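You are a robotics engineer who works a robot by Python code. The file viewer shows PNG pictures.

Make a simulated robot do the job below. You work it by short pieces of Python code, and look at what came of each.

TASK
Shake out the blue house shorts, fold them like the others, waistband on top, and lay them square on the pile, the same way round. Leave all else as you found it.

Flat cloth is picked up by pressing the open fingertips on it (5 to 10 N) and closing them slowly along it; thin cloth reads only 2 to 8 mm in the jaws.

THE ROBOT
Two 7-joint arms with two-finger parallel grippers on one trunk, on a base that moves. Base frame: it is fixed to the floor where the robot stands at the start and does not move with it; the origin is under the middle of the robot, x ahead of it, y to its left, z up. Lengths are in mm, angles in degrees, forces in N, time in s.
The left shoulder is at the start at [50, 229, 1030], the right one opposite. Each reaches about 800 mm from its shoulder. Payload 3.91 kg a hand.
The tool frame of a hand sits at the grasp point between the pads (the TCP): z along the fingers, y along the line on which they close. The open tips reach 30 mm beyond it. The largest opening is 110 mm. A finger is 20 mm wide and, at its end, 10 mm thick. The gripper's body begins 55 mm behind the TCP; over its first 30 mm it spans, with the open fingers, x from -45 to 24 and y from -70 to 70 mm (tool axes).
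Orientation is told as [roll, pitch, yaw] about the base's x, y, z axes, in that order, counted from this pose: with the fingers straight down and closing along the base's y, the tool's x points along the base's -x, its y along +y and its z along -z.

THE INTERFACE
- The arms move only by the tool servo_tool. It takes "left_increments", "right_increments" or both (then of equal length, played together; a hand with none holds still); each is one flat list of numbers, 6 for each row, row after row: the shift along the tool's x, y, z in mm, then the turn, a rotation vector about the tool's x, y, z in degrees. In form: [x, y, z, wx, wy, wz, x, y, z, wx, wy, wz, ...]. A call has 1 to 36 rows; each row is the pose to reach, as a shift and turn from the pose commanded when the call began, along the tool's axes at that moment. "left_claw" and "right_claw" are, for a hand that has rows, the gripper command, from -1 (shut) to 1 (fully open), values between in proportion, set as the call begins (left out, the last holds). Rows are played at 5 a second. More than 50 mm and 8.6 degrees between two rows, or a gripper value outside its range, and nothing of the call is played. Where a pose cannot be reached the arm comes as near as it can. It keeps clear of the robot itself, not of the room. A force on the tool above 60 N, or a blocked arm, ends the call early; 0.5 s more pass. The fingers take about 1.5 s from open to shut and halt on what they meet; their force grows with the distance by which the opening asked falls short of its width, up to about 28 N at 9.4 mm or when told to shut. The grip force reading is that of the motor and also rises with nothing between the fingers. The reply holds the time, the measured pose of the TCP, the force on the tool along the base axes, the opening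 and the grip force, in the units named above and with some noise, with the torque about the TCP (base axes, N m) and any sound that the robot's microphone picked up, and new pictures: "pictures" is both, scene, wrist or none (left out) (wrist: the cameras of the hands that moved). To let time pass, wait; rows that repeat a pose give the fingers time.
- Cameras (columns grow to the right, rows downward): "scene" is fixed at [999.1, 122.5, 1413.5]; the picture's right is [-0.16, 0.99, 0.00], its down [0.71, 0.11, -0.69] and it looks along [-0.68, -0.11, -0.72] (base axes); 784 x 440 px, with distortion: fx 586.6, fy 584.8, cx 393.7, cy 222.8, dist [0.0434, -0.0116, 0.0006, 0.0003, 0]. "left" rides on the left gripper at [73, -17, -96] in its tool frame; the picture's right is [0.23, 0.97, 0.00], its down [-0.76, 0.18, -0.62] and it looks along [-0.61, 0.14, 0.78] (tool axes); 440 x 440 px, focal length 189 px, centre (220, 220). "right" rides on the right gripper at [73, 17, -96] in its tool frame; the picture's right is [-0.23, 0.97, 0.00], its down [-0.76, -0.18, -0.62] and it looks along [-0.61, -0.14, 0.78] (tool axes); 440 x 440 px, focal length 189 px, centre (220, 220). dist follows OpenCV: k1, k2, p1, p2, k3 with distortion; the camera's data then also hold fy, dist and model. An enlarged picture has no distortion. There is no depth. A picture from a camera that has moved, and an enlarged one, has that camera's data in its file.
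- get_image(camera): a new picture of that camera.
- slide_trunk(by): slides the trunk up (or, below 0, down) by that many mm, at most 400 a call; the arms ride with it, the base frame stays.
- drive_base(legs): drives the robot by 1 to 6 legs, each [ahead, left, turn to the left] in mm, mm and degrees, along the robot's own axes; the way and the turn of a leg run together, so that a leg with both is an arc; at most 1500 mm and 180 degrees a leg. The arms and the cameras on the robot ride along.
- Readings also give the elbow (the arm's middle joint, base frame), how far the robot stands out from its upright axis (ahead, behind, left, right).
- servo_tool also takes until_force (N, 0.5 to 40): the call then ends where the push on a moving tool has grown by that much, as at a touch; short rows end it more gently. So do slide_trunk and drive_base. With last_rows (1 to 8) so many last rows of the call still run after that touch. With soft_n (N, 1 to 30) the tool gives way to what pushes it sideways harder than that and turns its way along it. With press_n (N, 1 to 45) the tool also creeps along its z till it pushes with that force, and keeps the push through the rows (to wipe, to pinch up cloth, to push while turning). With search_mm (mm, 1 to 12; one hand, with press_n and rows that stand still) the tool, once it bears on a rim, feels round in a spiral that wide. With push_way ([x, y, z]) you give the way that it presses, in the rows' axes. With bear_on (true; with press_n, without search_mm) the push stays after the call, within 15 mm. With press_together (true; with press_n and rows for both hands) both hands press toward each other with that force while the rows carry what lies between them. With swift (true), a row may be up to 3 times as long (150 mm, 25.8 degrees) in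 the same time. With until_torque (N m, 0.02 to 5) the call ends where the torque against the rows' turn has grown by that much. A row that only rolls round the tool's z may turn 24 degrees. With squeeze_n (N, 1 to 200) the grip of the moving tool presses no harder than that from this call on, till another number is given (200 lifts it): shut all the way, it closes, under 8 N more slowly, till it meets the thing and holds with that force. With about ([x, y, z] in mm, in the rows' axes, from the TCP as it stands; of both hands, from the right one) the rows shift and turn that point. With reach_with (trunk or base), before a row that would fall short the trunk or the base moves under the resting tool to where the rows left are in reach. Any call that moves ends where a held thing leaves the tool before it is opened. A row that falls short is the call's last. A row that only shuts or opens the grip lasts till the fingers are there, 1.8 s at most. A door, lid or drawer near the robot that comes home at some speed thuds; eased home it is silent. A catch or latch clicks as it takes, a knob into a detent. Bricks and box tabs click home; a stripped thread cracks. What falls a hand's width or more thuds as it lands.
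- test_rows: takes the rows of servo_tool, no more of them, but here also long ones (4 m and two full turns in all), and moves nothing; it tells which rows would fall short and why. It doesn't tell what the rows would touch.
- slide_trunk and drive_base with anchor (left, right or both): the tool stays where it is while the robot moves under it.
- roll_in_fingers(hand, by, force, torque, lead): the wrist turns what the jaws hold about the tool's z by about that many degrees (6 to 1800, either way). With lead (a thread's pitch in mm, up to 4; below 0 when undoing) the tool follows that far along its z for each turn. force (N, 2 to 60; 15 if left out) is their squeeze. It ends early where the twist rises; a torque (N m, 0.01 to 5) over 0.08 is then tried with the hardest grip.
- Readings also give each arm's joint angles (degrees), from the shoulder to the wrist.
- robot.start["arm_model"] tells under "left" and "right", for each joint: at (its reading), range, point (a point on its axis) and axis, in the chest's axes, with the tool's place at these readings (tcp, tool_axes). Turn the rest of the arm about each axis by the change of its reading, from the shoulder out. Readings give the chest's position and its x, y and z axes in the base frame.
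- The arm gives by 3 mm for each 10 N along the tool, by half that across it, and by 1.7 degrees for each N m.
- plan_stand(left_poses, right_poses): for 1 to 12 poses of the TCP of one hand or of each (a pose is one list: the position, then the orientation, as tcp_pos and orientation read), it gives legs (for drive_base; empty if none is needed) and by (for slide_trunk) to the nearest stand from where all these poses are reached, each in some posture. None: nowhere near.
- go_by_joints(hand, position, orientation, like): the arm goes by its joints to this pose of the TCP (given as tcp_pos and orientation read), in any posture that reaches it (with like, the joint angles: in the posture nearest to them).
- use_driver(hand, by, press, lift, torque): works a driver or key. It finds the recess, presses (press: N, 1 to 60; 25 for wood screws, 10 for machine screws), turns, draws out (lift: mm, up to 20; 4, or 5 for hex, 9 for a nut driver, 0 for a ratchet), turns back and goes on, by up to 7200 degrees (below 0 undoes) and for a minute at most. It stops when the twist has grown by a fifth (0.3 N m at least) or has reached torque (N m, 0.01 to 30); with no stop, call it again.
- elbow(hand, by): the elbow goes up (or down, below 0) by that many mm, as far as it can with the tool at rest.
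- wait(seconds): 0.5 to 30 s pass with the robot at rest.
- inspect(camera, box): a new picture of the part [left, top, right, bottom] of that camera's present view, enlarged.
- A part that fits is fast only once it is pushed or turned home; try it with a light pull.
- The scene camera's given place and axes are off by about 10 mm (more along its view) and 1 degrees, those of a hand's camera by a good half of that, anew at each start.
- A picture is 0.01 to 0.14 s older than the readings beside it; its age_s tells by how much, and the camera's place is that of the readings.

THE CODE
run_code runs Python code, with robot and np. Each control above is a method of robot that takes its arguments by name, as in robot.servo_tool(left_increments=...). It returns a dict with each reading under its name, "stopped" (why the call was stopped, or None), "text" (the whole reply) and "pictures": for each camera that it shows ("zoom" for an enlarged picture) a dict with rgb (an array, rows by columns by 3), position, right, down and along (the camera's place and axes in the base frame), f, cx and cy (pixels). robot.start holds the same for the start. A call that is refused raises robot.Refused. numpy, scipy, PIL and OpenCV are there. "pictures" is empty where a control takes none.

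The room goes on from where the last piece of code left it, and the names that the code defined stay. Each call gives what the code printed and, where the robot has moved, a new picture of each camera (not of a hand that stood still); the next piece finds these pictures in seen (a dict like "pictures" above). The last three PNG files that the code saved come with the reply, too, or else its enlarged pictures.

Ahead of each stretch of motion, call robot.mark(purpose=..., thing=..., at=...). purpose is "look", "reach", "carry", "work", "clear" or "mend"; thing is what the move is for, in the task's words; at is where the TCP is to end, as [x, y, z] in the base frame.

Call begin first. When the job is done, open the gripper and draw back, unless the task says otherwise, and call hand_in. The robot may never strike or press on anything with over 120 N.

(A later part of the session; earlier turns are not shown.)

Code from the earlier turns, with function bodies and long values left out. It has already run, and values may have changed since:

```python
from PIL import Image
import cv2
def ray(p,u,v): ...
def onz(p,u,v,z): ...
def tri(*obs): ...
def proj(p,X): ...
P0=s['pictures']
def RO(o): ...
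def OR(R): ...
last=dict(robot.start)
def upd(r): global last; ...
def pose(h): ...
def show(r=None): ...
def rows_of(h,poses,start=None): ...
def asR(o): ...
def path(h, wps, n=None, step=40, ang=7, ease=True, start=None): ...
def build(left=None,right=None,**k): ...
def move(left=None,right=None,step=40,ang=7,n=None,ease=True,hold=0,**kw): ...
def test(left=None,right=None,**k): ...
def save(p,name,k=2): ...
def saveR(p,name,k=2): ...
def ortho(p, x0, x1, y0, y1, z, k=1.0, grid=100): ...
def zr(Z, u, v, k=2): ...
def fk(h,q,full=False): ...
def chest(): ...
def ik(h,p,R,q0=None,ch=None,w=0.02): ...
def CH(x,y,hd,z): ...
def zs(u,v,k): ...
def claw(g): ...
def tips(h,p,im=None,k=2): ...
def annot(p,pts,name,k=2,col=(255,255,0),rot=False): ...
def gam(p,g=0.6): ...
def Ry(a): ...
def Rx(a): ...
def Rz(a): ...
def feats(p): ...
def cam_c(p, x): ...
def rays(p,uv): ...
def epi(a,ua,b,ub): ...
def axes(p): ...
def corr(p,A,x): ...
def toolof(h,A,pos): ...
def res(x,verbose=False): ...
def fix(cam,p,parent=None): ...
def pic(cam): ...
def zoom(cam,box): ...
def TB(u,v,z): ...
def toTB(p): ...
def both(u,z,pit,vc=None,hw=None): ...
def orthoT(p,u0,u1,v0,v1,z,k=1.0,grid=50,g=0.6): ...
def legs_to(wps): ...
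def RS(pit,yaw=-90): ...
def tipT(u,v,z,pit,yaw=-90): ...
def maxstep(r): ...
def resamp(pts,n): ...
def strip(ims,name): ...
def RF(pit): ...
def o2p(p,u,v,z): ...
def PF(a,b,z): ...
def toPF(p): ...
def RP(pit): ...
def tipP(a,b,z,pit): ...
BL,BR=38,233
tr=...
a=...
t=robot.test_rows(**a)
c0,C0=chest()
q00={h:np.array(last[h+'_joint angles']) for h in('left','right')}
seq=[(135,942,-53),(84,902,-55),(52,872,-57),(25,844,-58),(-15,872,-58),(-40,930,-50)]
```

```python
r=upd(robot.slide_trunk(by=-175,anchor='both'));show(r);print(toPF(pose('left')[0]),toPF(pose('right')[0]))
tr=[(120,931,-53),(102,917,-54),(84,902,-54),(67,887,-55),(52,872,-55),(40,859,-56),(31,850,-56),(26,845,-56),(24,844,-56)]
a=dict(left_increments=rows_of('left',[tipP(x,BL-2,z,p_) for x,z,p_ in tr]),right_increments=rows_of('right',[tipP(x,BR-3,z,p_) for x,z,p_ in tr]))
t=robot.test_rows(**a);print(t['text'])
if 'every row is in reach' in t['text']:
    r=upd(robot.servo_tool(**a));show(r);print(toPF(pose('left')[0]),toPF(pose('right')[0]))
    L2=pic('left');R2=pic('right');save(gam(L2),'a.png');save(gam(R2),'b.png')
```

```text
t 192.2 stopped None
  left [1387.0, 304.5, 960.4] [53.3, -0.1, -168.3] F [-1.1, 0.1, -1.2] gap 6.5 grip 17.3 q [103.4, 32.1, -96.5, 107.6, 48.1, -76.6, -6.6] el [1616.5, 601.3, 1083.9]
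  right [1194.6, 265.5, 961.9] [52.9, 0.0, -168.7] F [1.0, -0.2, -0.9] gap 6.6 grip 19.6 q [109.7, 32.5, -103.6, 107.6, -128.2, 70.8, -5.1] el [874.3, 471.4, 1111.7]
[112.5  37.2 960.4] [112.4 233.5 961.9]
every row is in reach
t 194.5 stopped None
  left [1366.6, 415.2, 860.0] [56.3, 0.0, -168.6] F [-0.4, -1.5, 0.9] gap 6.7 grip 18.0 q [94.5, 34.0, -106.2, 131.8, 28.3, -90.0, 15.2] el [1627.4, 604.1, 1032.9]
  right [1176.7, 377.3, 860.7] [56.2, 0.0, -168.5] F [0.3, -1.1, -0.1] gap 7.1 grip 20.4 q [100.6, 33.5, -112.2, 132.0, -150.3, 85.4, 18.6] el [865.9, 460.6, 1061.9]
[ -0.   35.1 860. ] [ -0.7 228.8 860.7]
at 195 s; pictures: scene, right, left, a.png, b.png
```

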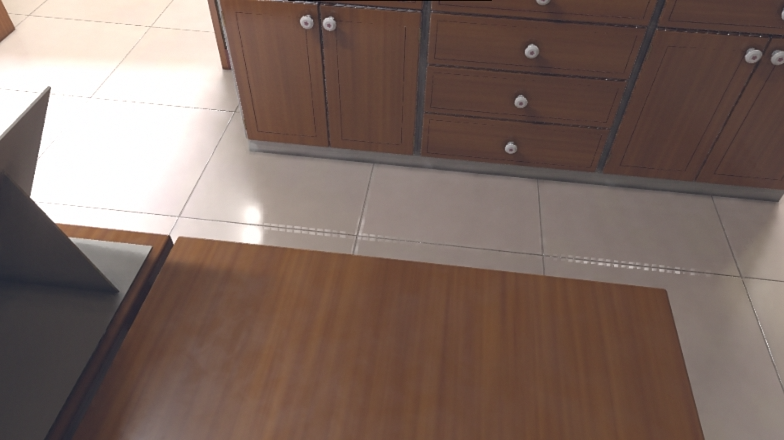

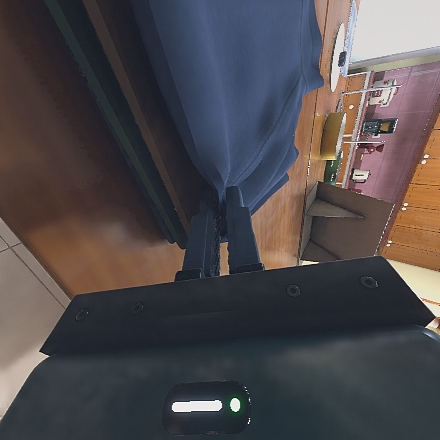

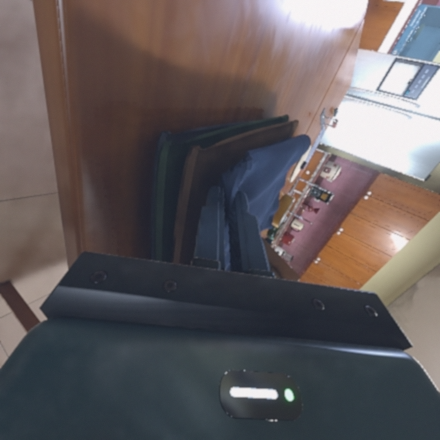

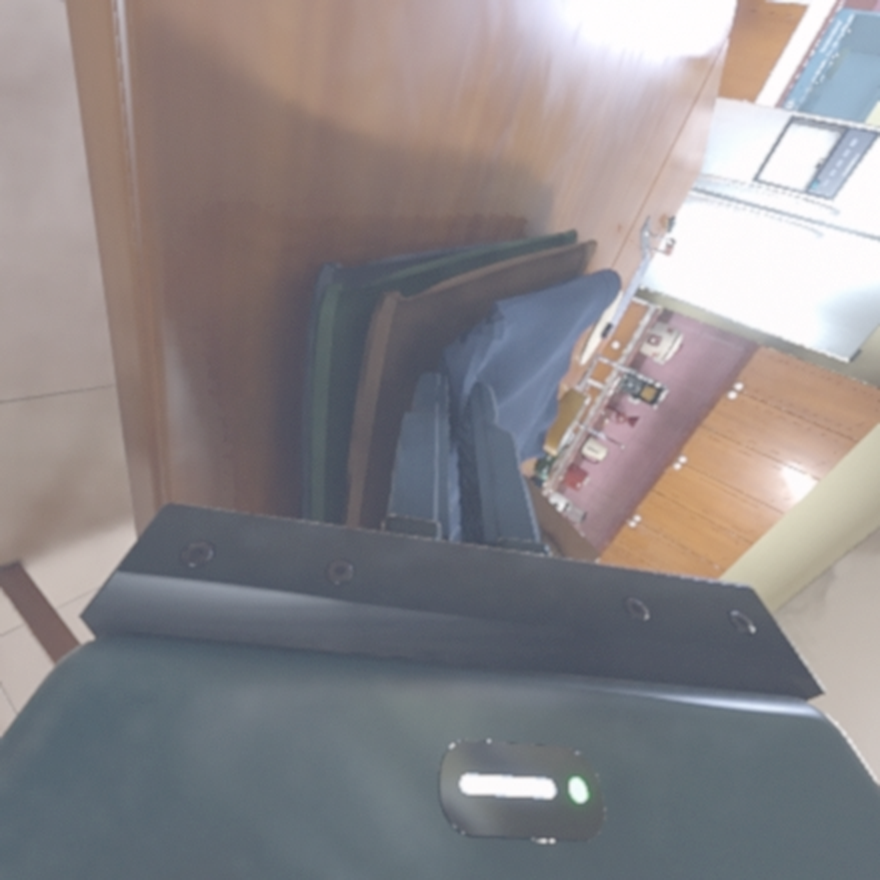

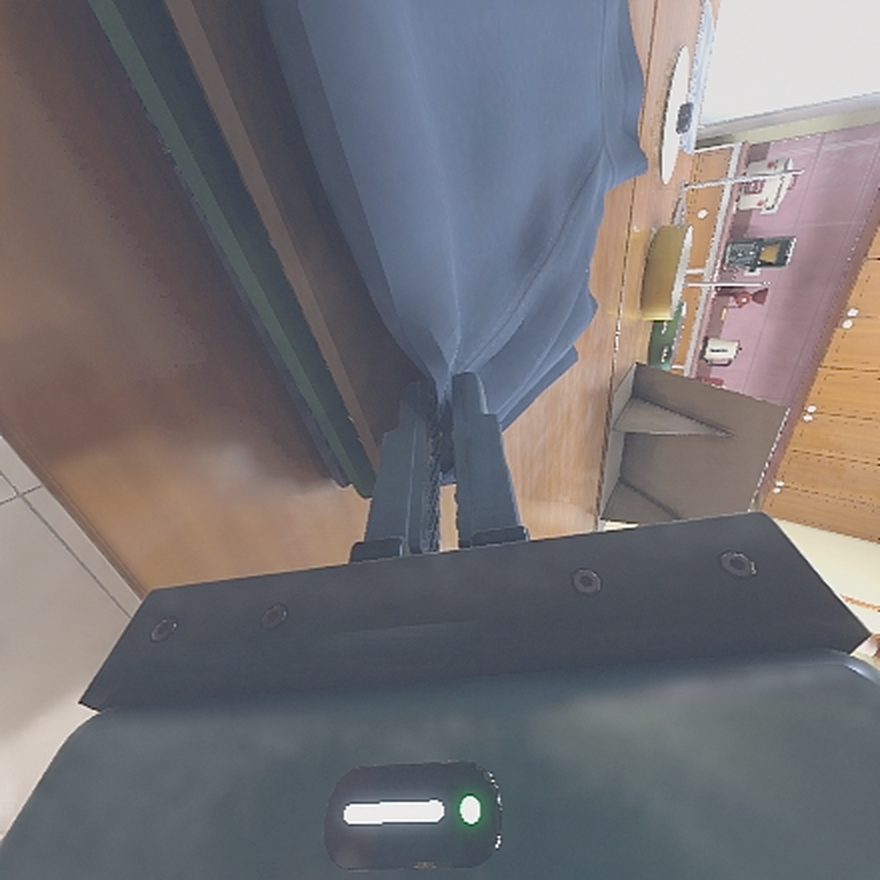

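```python
ZL=zoom('left',[180,90,330,240]);save(gam(ZL,.55),'a.png');ZR=zoom('right',[200,0,440,240]);save(gam(ZR,.55),'b.png')
for nm,c,uv in(('pile corner',L2,(596,243)),('pile fold corner',L2,(392,293)),('blue waist mid',L2,(617,275)),('blue waist side',R2,(646,172)),('hem1',R2,(597,305)),('hem2',R2,(577,358))):
    print(nm,[toPF(onz(c,*zs(*uv,2),z)) for z in(827,840,850,860)])
print(toPF(L2['position']),toPF(R2['position']))
```

```text
pile corner [array([236.6,  -6.1, 827. ]), array([174.7, -12.8, 840. ]), array([127.1, -17.9, 850. ]), array([ 79.4, -23.1, 860. ])]
pile fold corner [array([ -3.1,  -3.5, 827. ]), array([-20.3, -10.7, 840. ]), array([-33.5, -16.2, 850. ]), array([-46.7, -21.7, 860. ])]
blue waist mid [array([414.4,  36.5, 827. ]), array([319.2,  21.8, 840. ]), array([246.1,  10.6, 850. ]), array([172.9,  -0.7, 860. ])]
blue waist side [array([447.8, 227. , 827. ]), array([380. , 217.3, 840. ]), array([327.8, 209.9, 850. ]), array([275.6, 202.5, 860. ])]
hem1 [array([290.1, 304.5, 827. ]), array([242.8, 284.7, 840. ]), array([206.5, 269.5, 850. ]), array([170.1, 254.3, 860. ])]
hem2 [array([235. , 330.2, 827. ]), array([195. , 307.1, 840. ]), array([164.2, 289.3, 850. ]), array([133.3, 271.4, 860. ])]
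[-95.1 -42.  896.6] [-71.6 153.  926.5]
at 195 s; pictures: a.png, b.png
```

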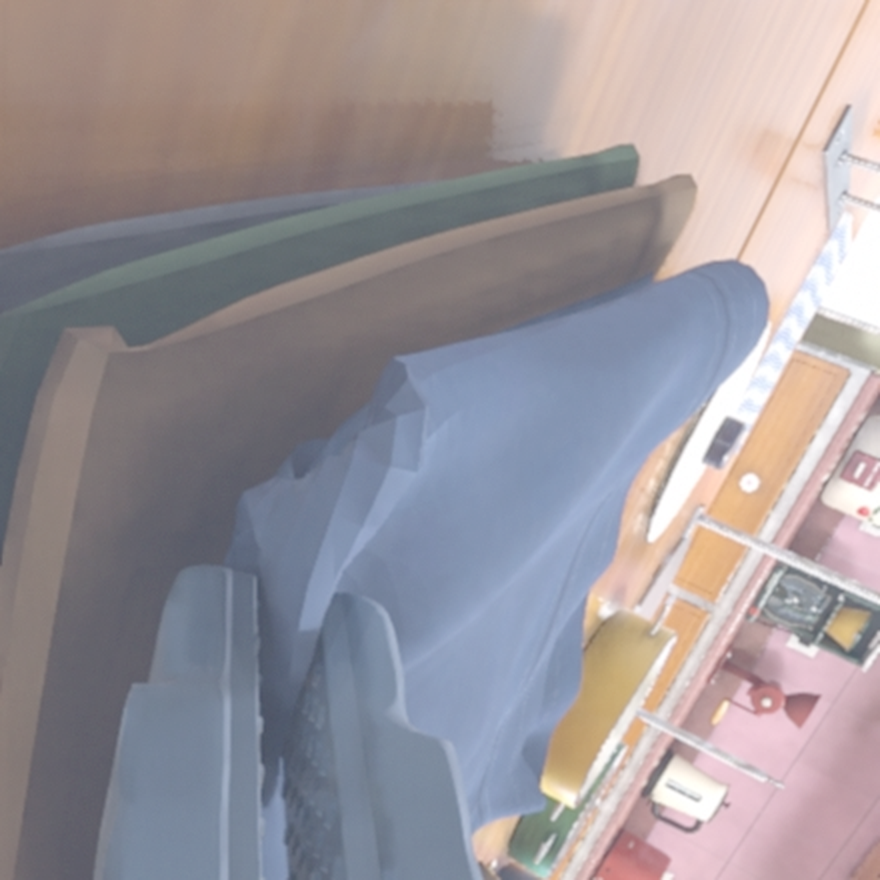

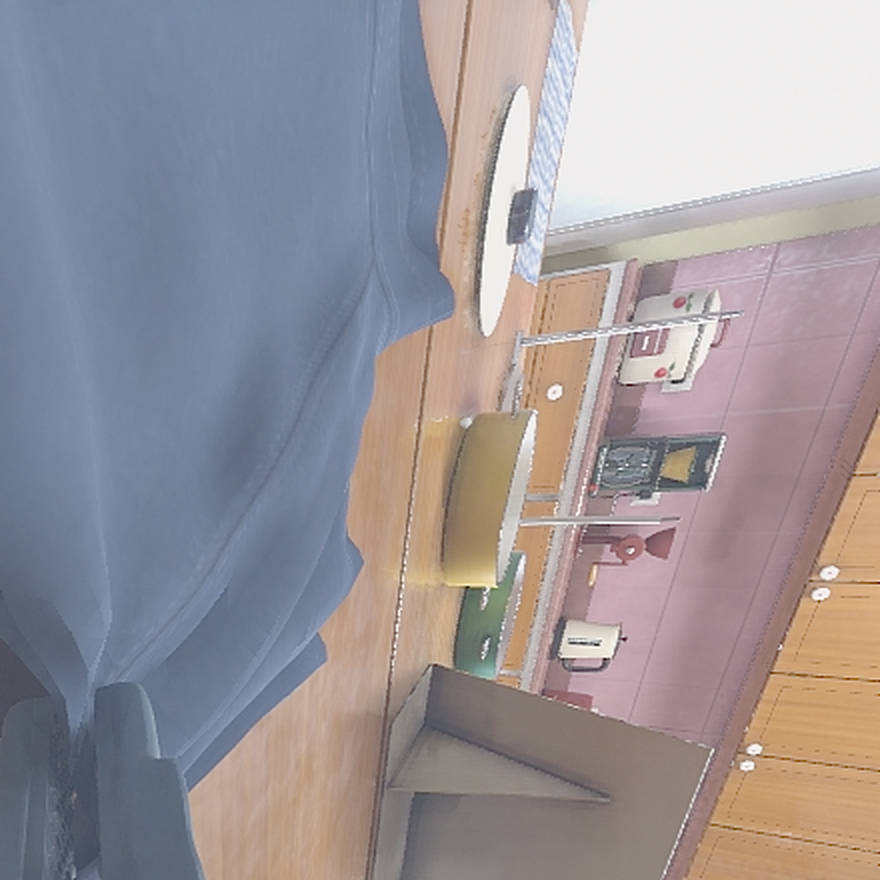

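```python
r=move(left=[tipP(18,31,843,-56)],right=[tipP(18,225,843,-56)],n=2)
def rel(h,b):
    P,R_=tipP(18,b,843,-56);up_=R_[:,1]*np.sign(R_[2,1]);out=[]
    for dy,dz in((3,0),(6,-1),(7,-8),(7,-22),(8,-42),(12,-65)): out.append((P+up_*dy+R_[:,2]*dz,R_))
    return out
pl,pr=rel('left',31),rel('right',225)
fl=(PF(40,-25,1080),RP(-12));fr=(PF(40,250,1080),RP(-12))
pl+=path('left',[fl],start=pl[-1],n=8);pr+=path('right',[fr],start=pr[-1],n=8)
a=dict(left_increments=rows_of('left',pl),right_increments=rows_of('right',pr))
print([maxstep(x) for x in a.values()]);t=robot.test_rows(**a);print(t['text'])
if 'every row is in reach' in t['text']:
    robot.mark(purpose='clear',thing='the folded blue house shorts on the pile',at=[round(float(x)) for x in fl[0]])
    r=upd(robot.servo_tool(**a,left_claw=claw(22),right_claw=claw(22)));show(r)
    L3=pic('left');R3=pic('right');save(gam(L3),'a.png');save(gam(R3),'b.png')
```

```text
t 195.4 stopped None
  left [1369.5, 421.3, 858.3] [55.9, 0.4, -168.7] F [-0.8, -2.4, 0.8] gap 6.7 grip 18.3 q [94.6, 34.8, -106.3, 133.4, 28.5, -90.8, 15.1] el [1629.6, 607.6, 1033.4]
  right [1178.5, 384.4, 859.7] [56.2, 0.0, -168.5] F [-0.1, 0.3, 0.2] gap 7.1 grip 19.8 q [100.3, 32.7, -112.0, 132.9, -150.3, 87.0, 19.5] el [870.4, 459.7, 1059.6]
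[(np.float64(30.5), np.float64(6.5)), (np.float64(29.5), np.float64(6.5))]
every row is in reach
t 198.6 stopped None
  left [1433.8, 389.9, 1082.5] [11.5, 0.0, -168.4] F [0.4, -0.2, -0.6] gap 21.8 grip 0.1 q [117.3, 32.4, -83.6, 84.0, 102.0, -106.0, -35.1] el [1612.5, 627.3, 1149.2]
  right [1164.8, 334.0, 1080.1] [11.6, 0.2, -168.3] F [-0.7, 0.5, 0.7] gap 22.1 grip 0.0 q [118.2, 26.6, -85.8, 81.1, -76.7, 103.4, -34.3] el [900.7, 484.3, 1158.0]
at 199 s; pictures: scene, right, left, a.png, b.png
```

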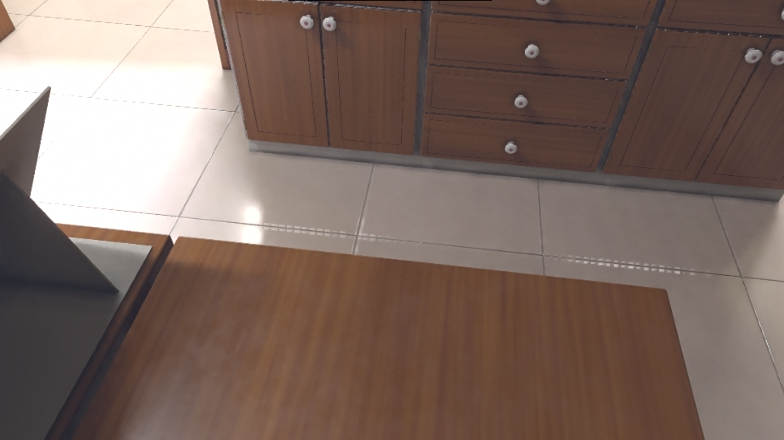

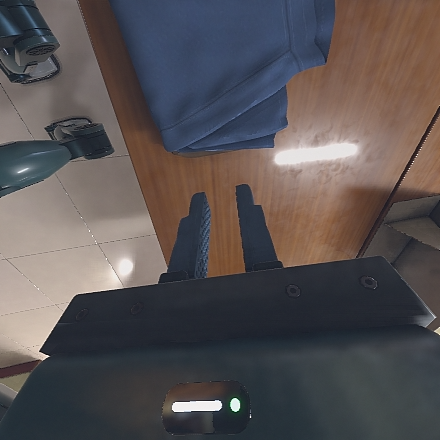

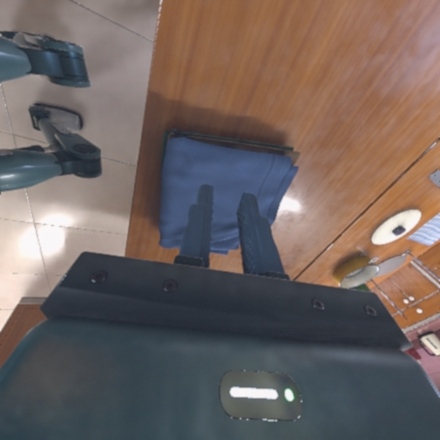

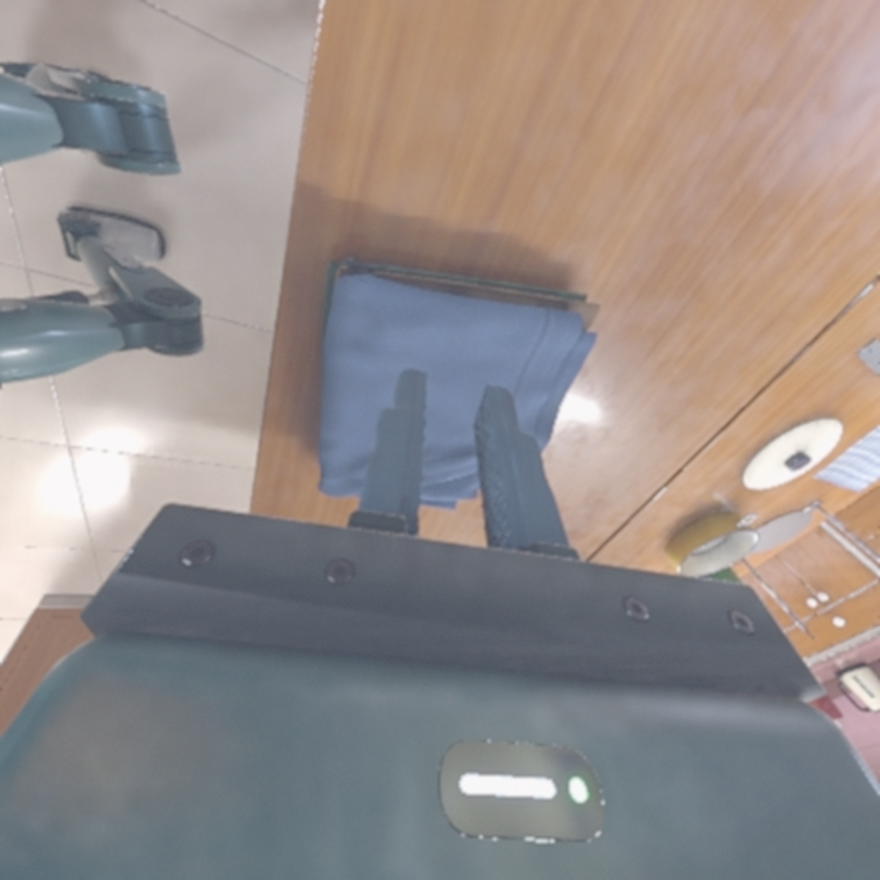

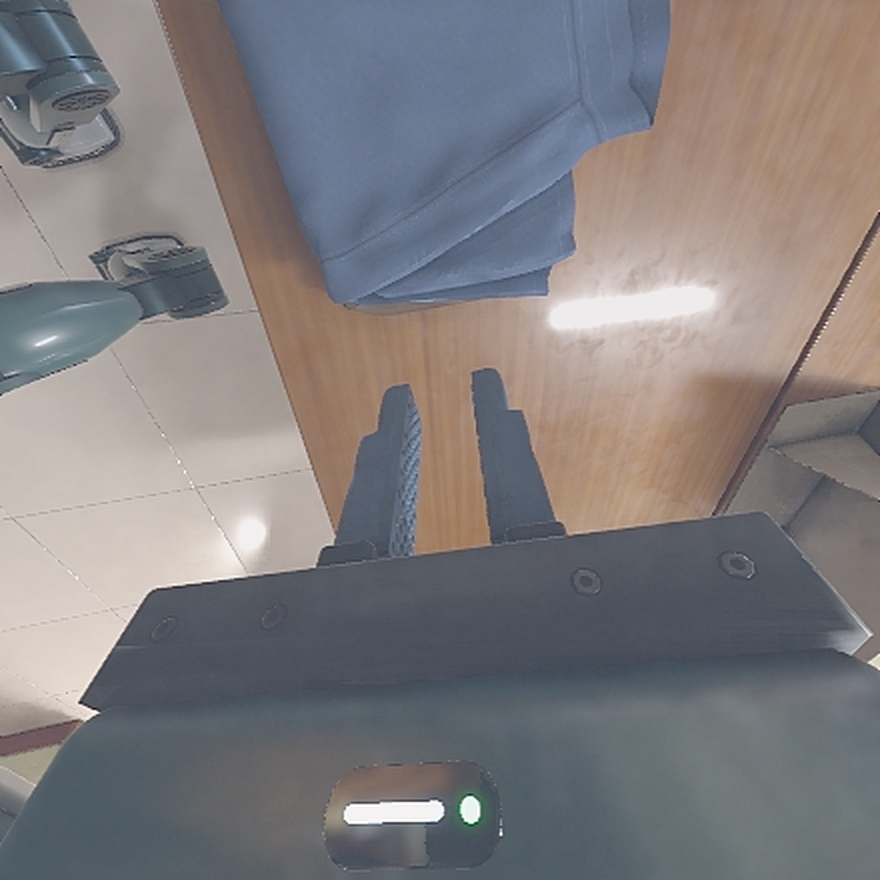

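```python
ZL=zoom('left',[145,110,315,280]);save(gam(ZL,.6),'b.png');ZR=zoom('right',[130,0,350,190]);save(gam(ZR,.6),'c.png')
out=[(951,-45),(995,-307),(808,-335),(800,-297),(777,-275),(699,-286),(680,-277),(675,-120),(686,-88)]
ims=[]
for q in(ZL,R3):
    im=np.array(orthoT(q,620,1060,-400,30,848,1.8,g=0.7))
    pts=np.array([[(30-v)*1.8,(1060-u)*1.8] for u,v in out],np.int32);cv2.polylines(im,[pts],True,(255,60,60),1);ims.append(Image.fromarray(im))
strip(ims,'a.png')
for nm,a_,b_ in(('fold/side',(321,490),(335,302)),('hem2',(456,507),(548,295))):
    X,e=tri((L3,*zs(*a_,2)),(R3,*zs(*b_,2)));print(nm,toPF(X),e)
```

```text
fold/side [ -7.6 261.2 842.3] [0.2, 0.2]
hem2 [184.6 311.2 829.1] [0.3, 0.3]
at 199 s; pictures: b.png, c.png, a.png
```

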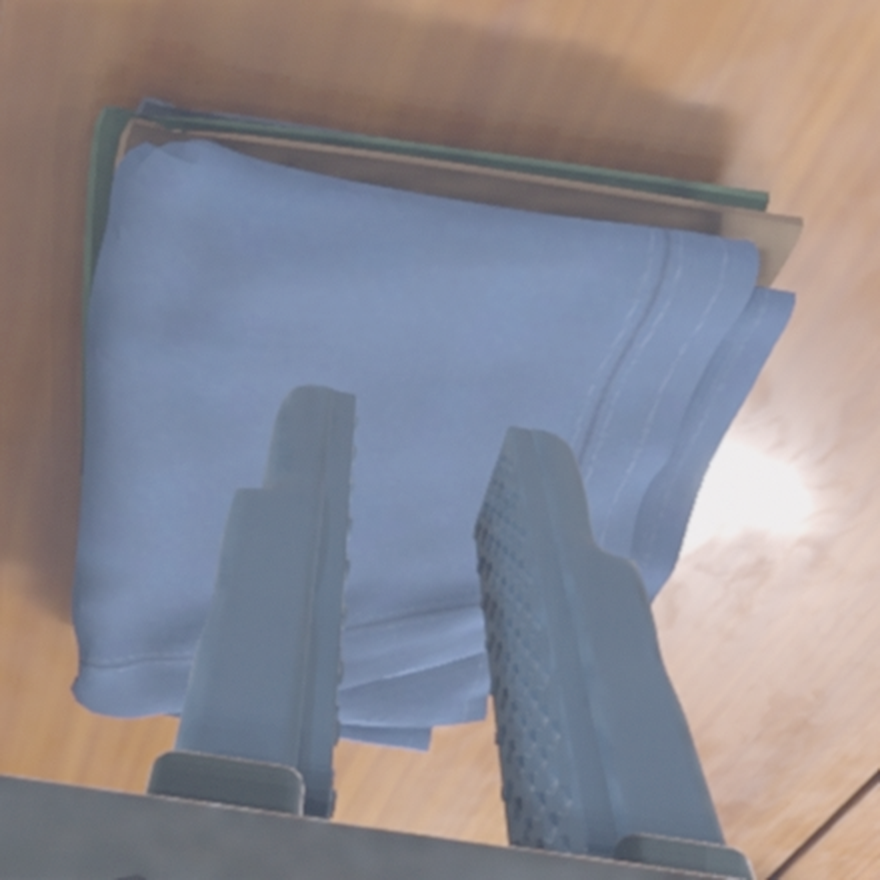

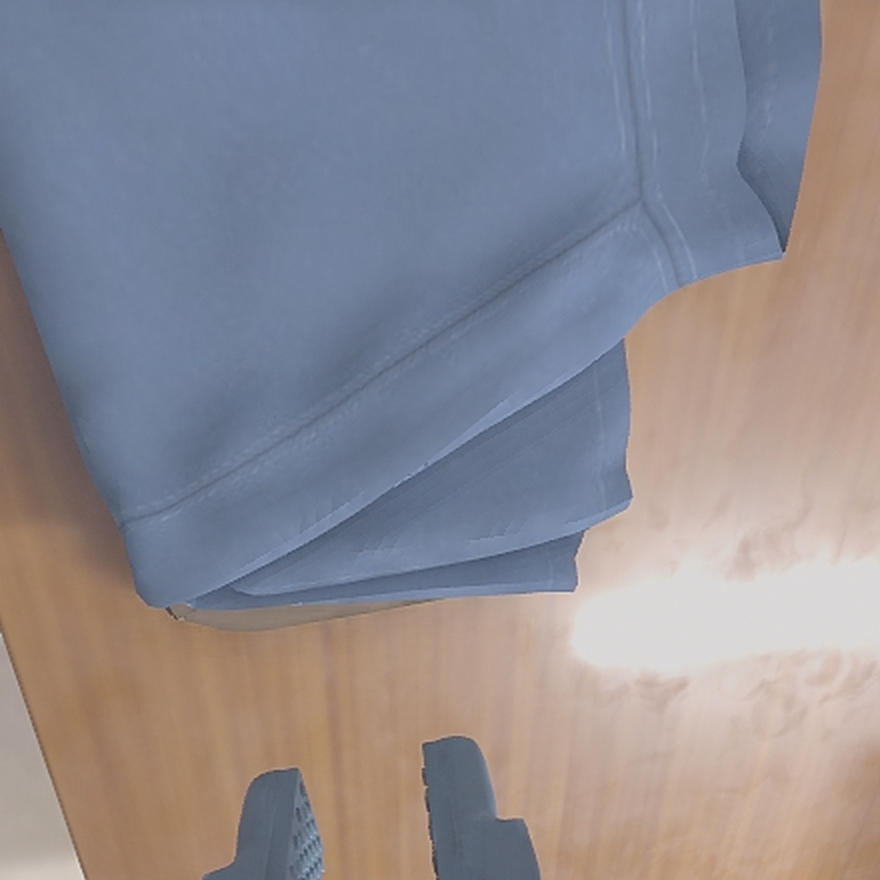

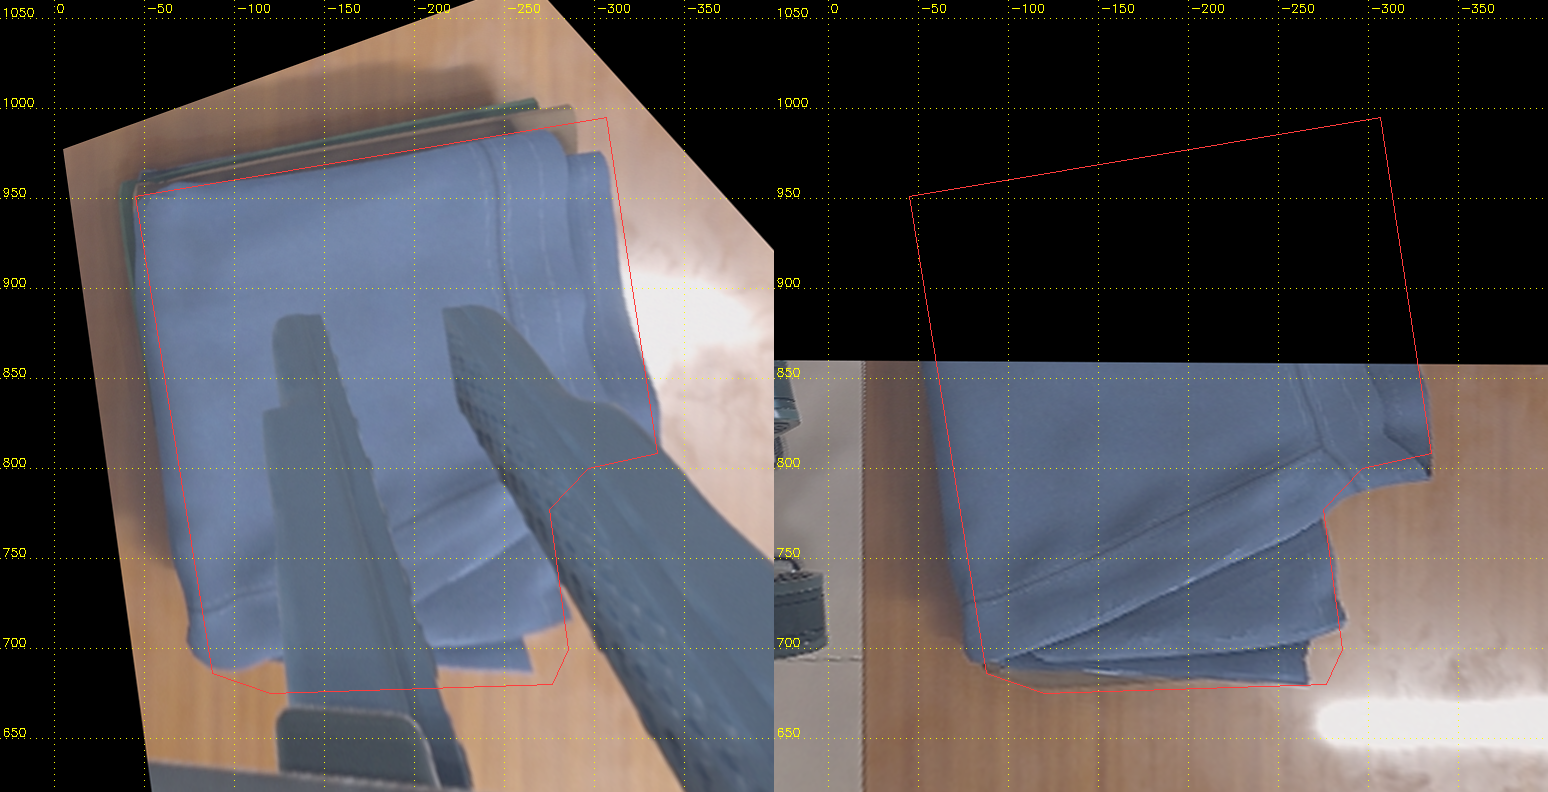

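```python
WL=[(PF(-40,-45,1090),RP(-20))];WR=[(PF(-40,300,1090),RP(-20))]
t=test(left=WL,right=WR)
if 'every row is in reach' in t['text']:
    robot.mark(purpose='clear',thing='the pile',at=[round(float(x)) for x in WL[0][0]])
    r=move(left=WL,right=WR,step=20,left_claw=1,right_claw=1)
ZL=zoom('left',[160,110,340,290]);save(gam(ZL,.7),'a.png')
im=np.array(orthoT(ZL,620,1060,-400,30,827,1.8,g=0.7));cv2.polylines(im,[np.array([[(30-v)*1.8,(1060-u)*1.8] for u,v in out],np.int32)],True,(255,60,60),1);Image.fromarray(im).save('b.png')
Sx=robot.get_image(camera='scene')['pictures']['scene']['rgb'];Image.fromarray(np.abs(Sx.astype(int)-P0['scene']['rgb']).clip(0,80).astype(np.uint8)*3).save('c.png')
```

```text
every row is in reach
t 200.5 stopped None
  left [1438.9, 469.5, 1088.5] [20.3, -0.4, -168.5] F [-0.8, -0.5, 0.1] gap 110.0 grip 0.2 q [124.1, 45.1, -83.6, 108.4, 104.7, -102.0, -23.7] el [1657.0, 687.5, 1154.6]
  right [1099.2, 400.9, 1088.7] [20.3, -0.1, -168.7] F [-0.1, 1.0, 0.4] gap 110.0 grip 0.0 q [123.4, 43.5, -83.1, 107.2, -75.9, 102.1, -24.7] el [813.7, 521.8, 1155.4]
at 200 s; pictures: scene, right, left, a.png, b.png, c.png
```

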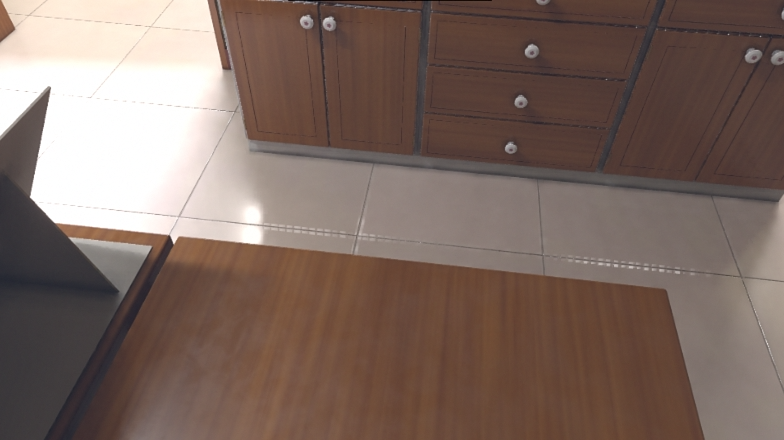

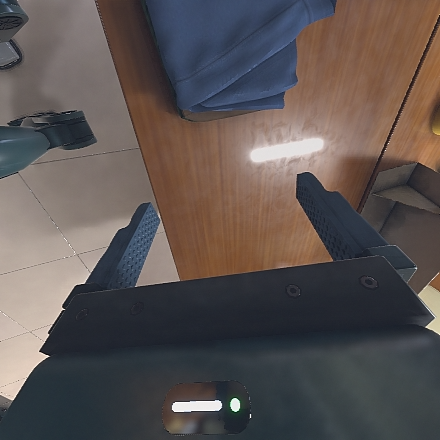

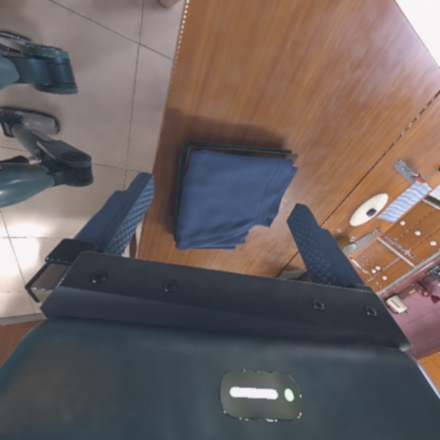

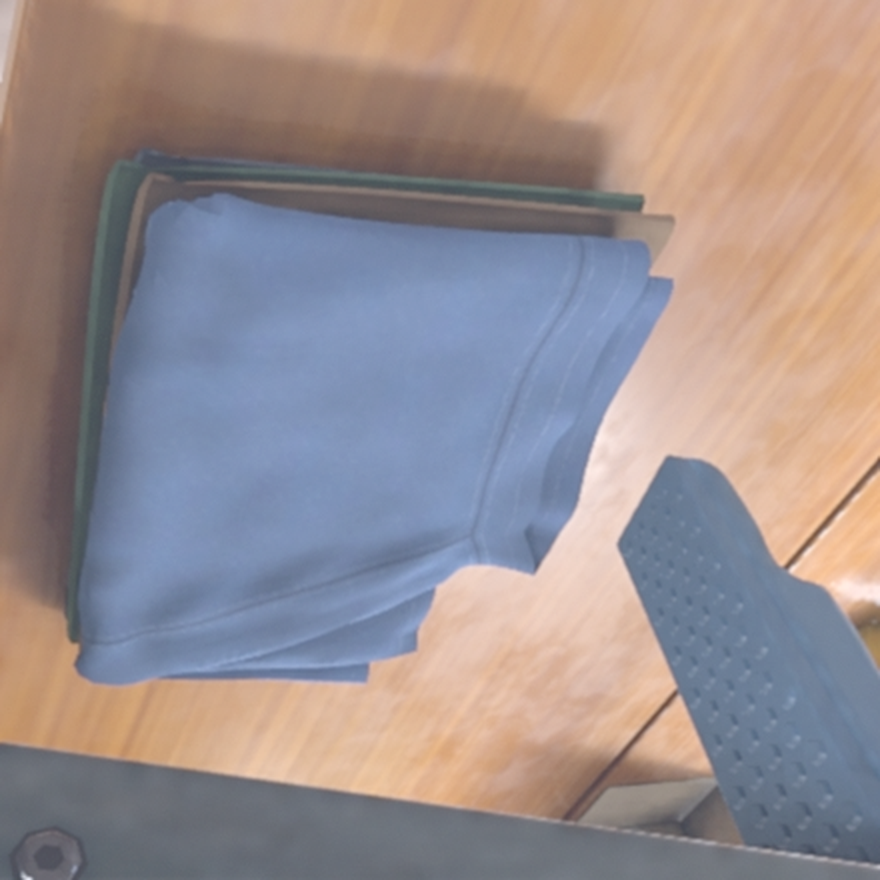

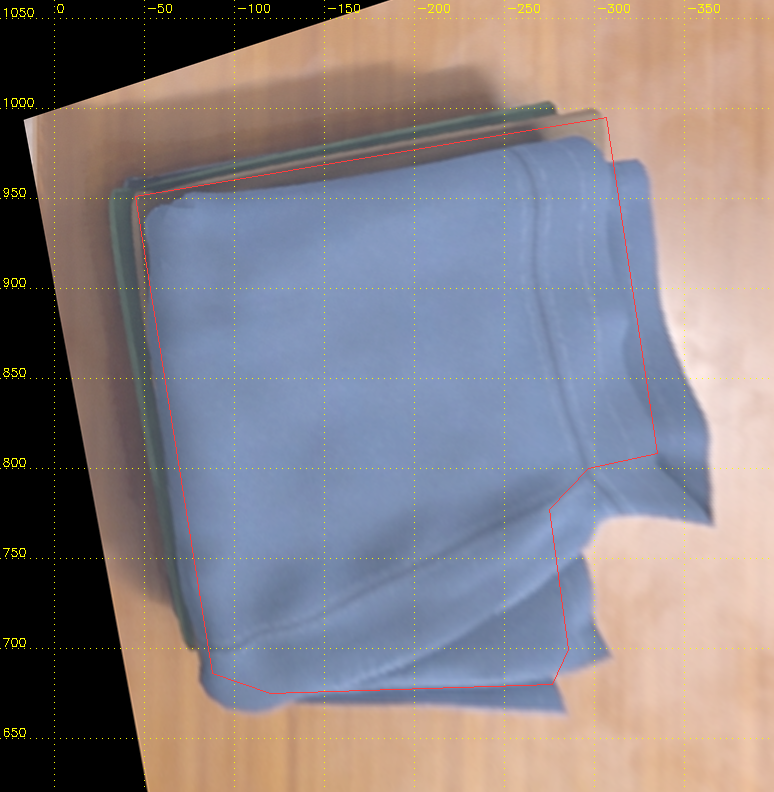

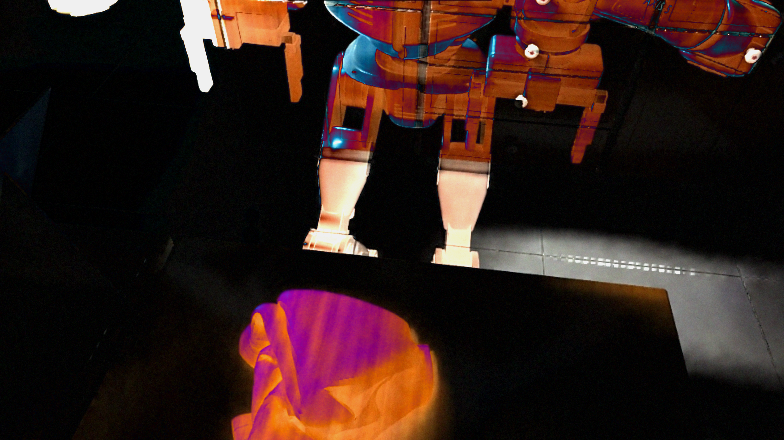

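Request:
hand_in()

```text
Handed in.
```

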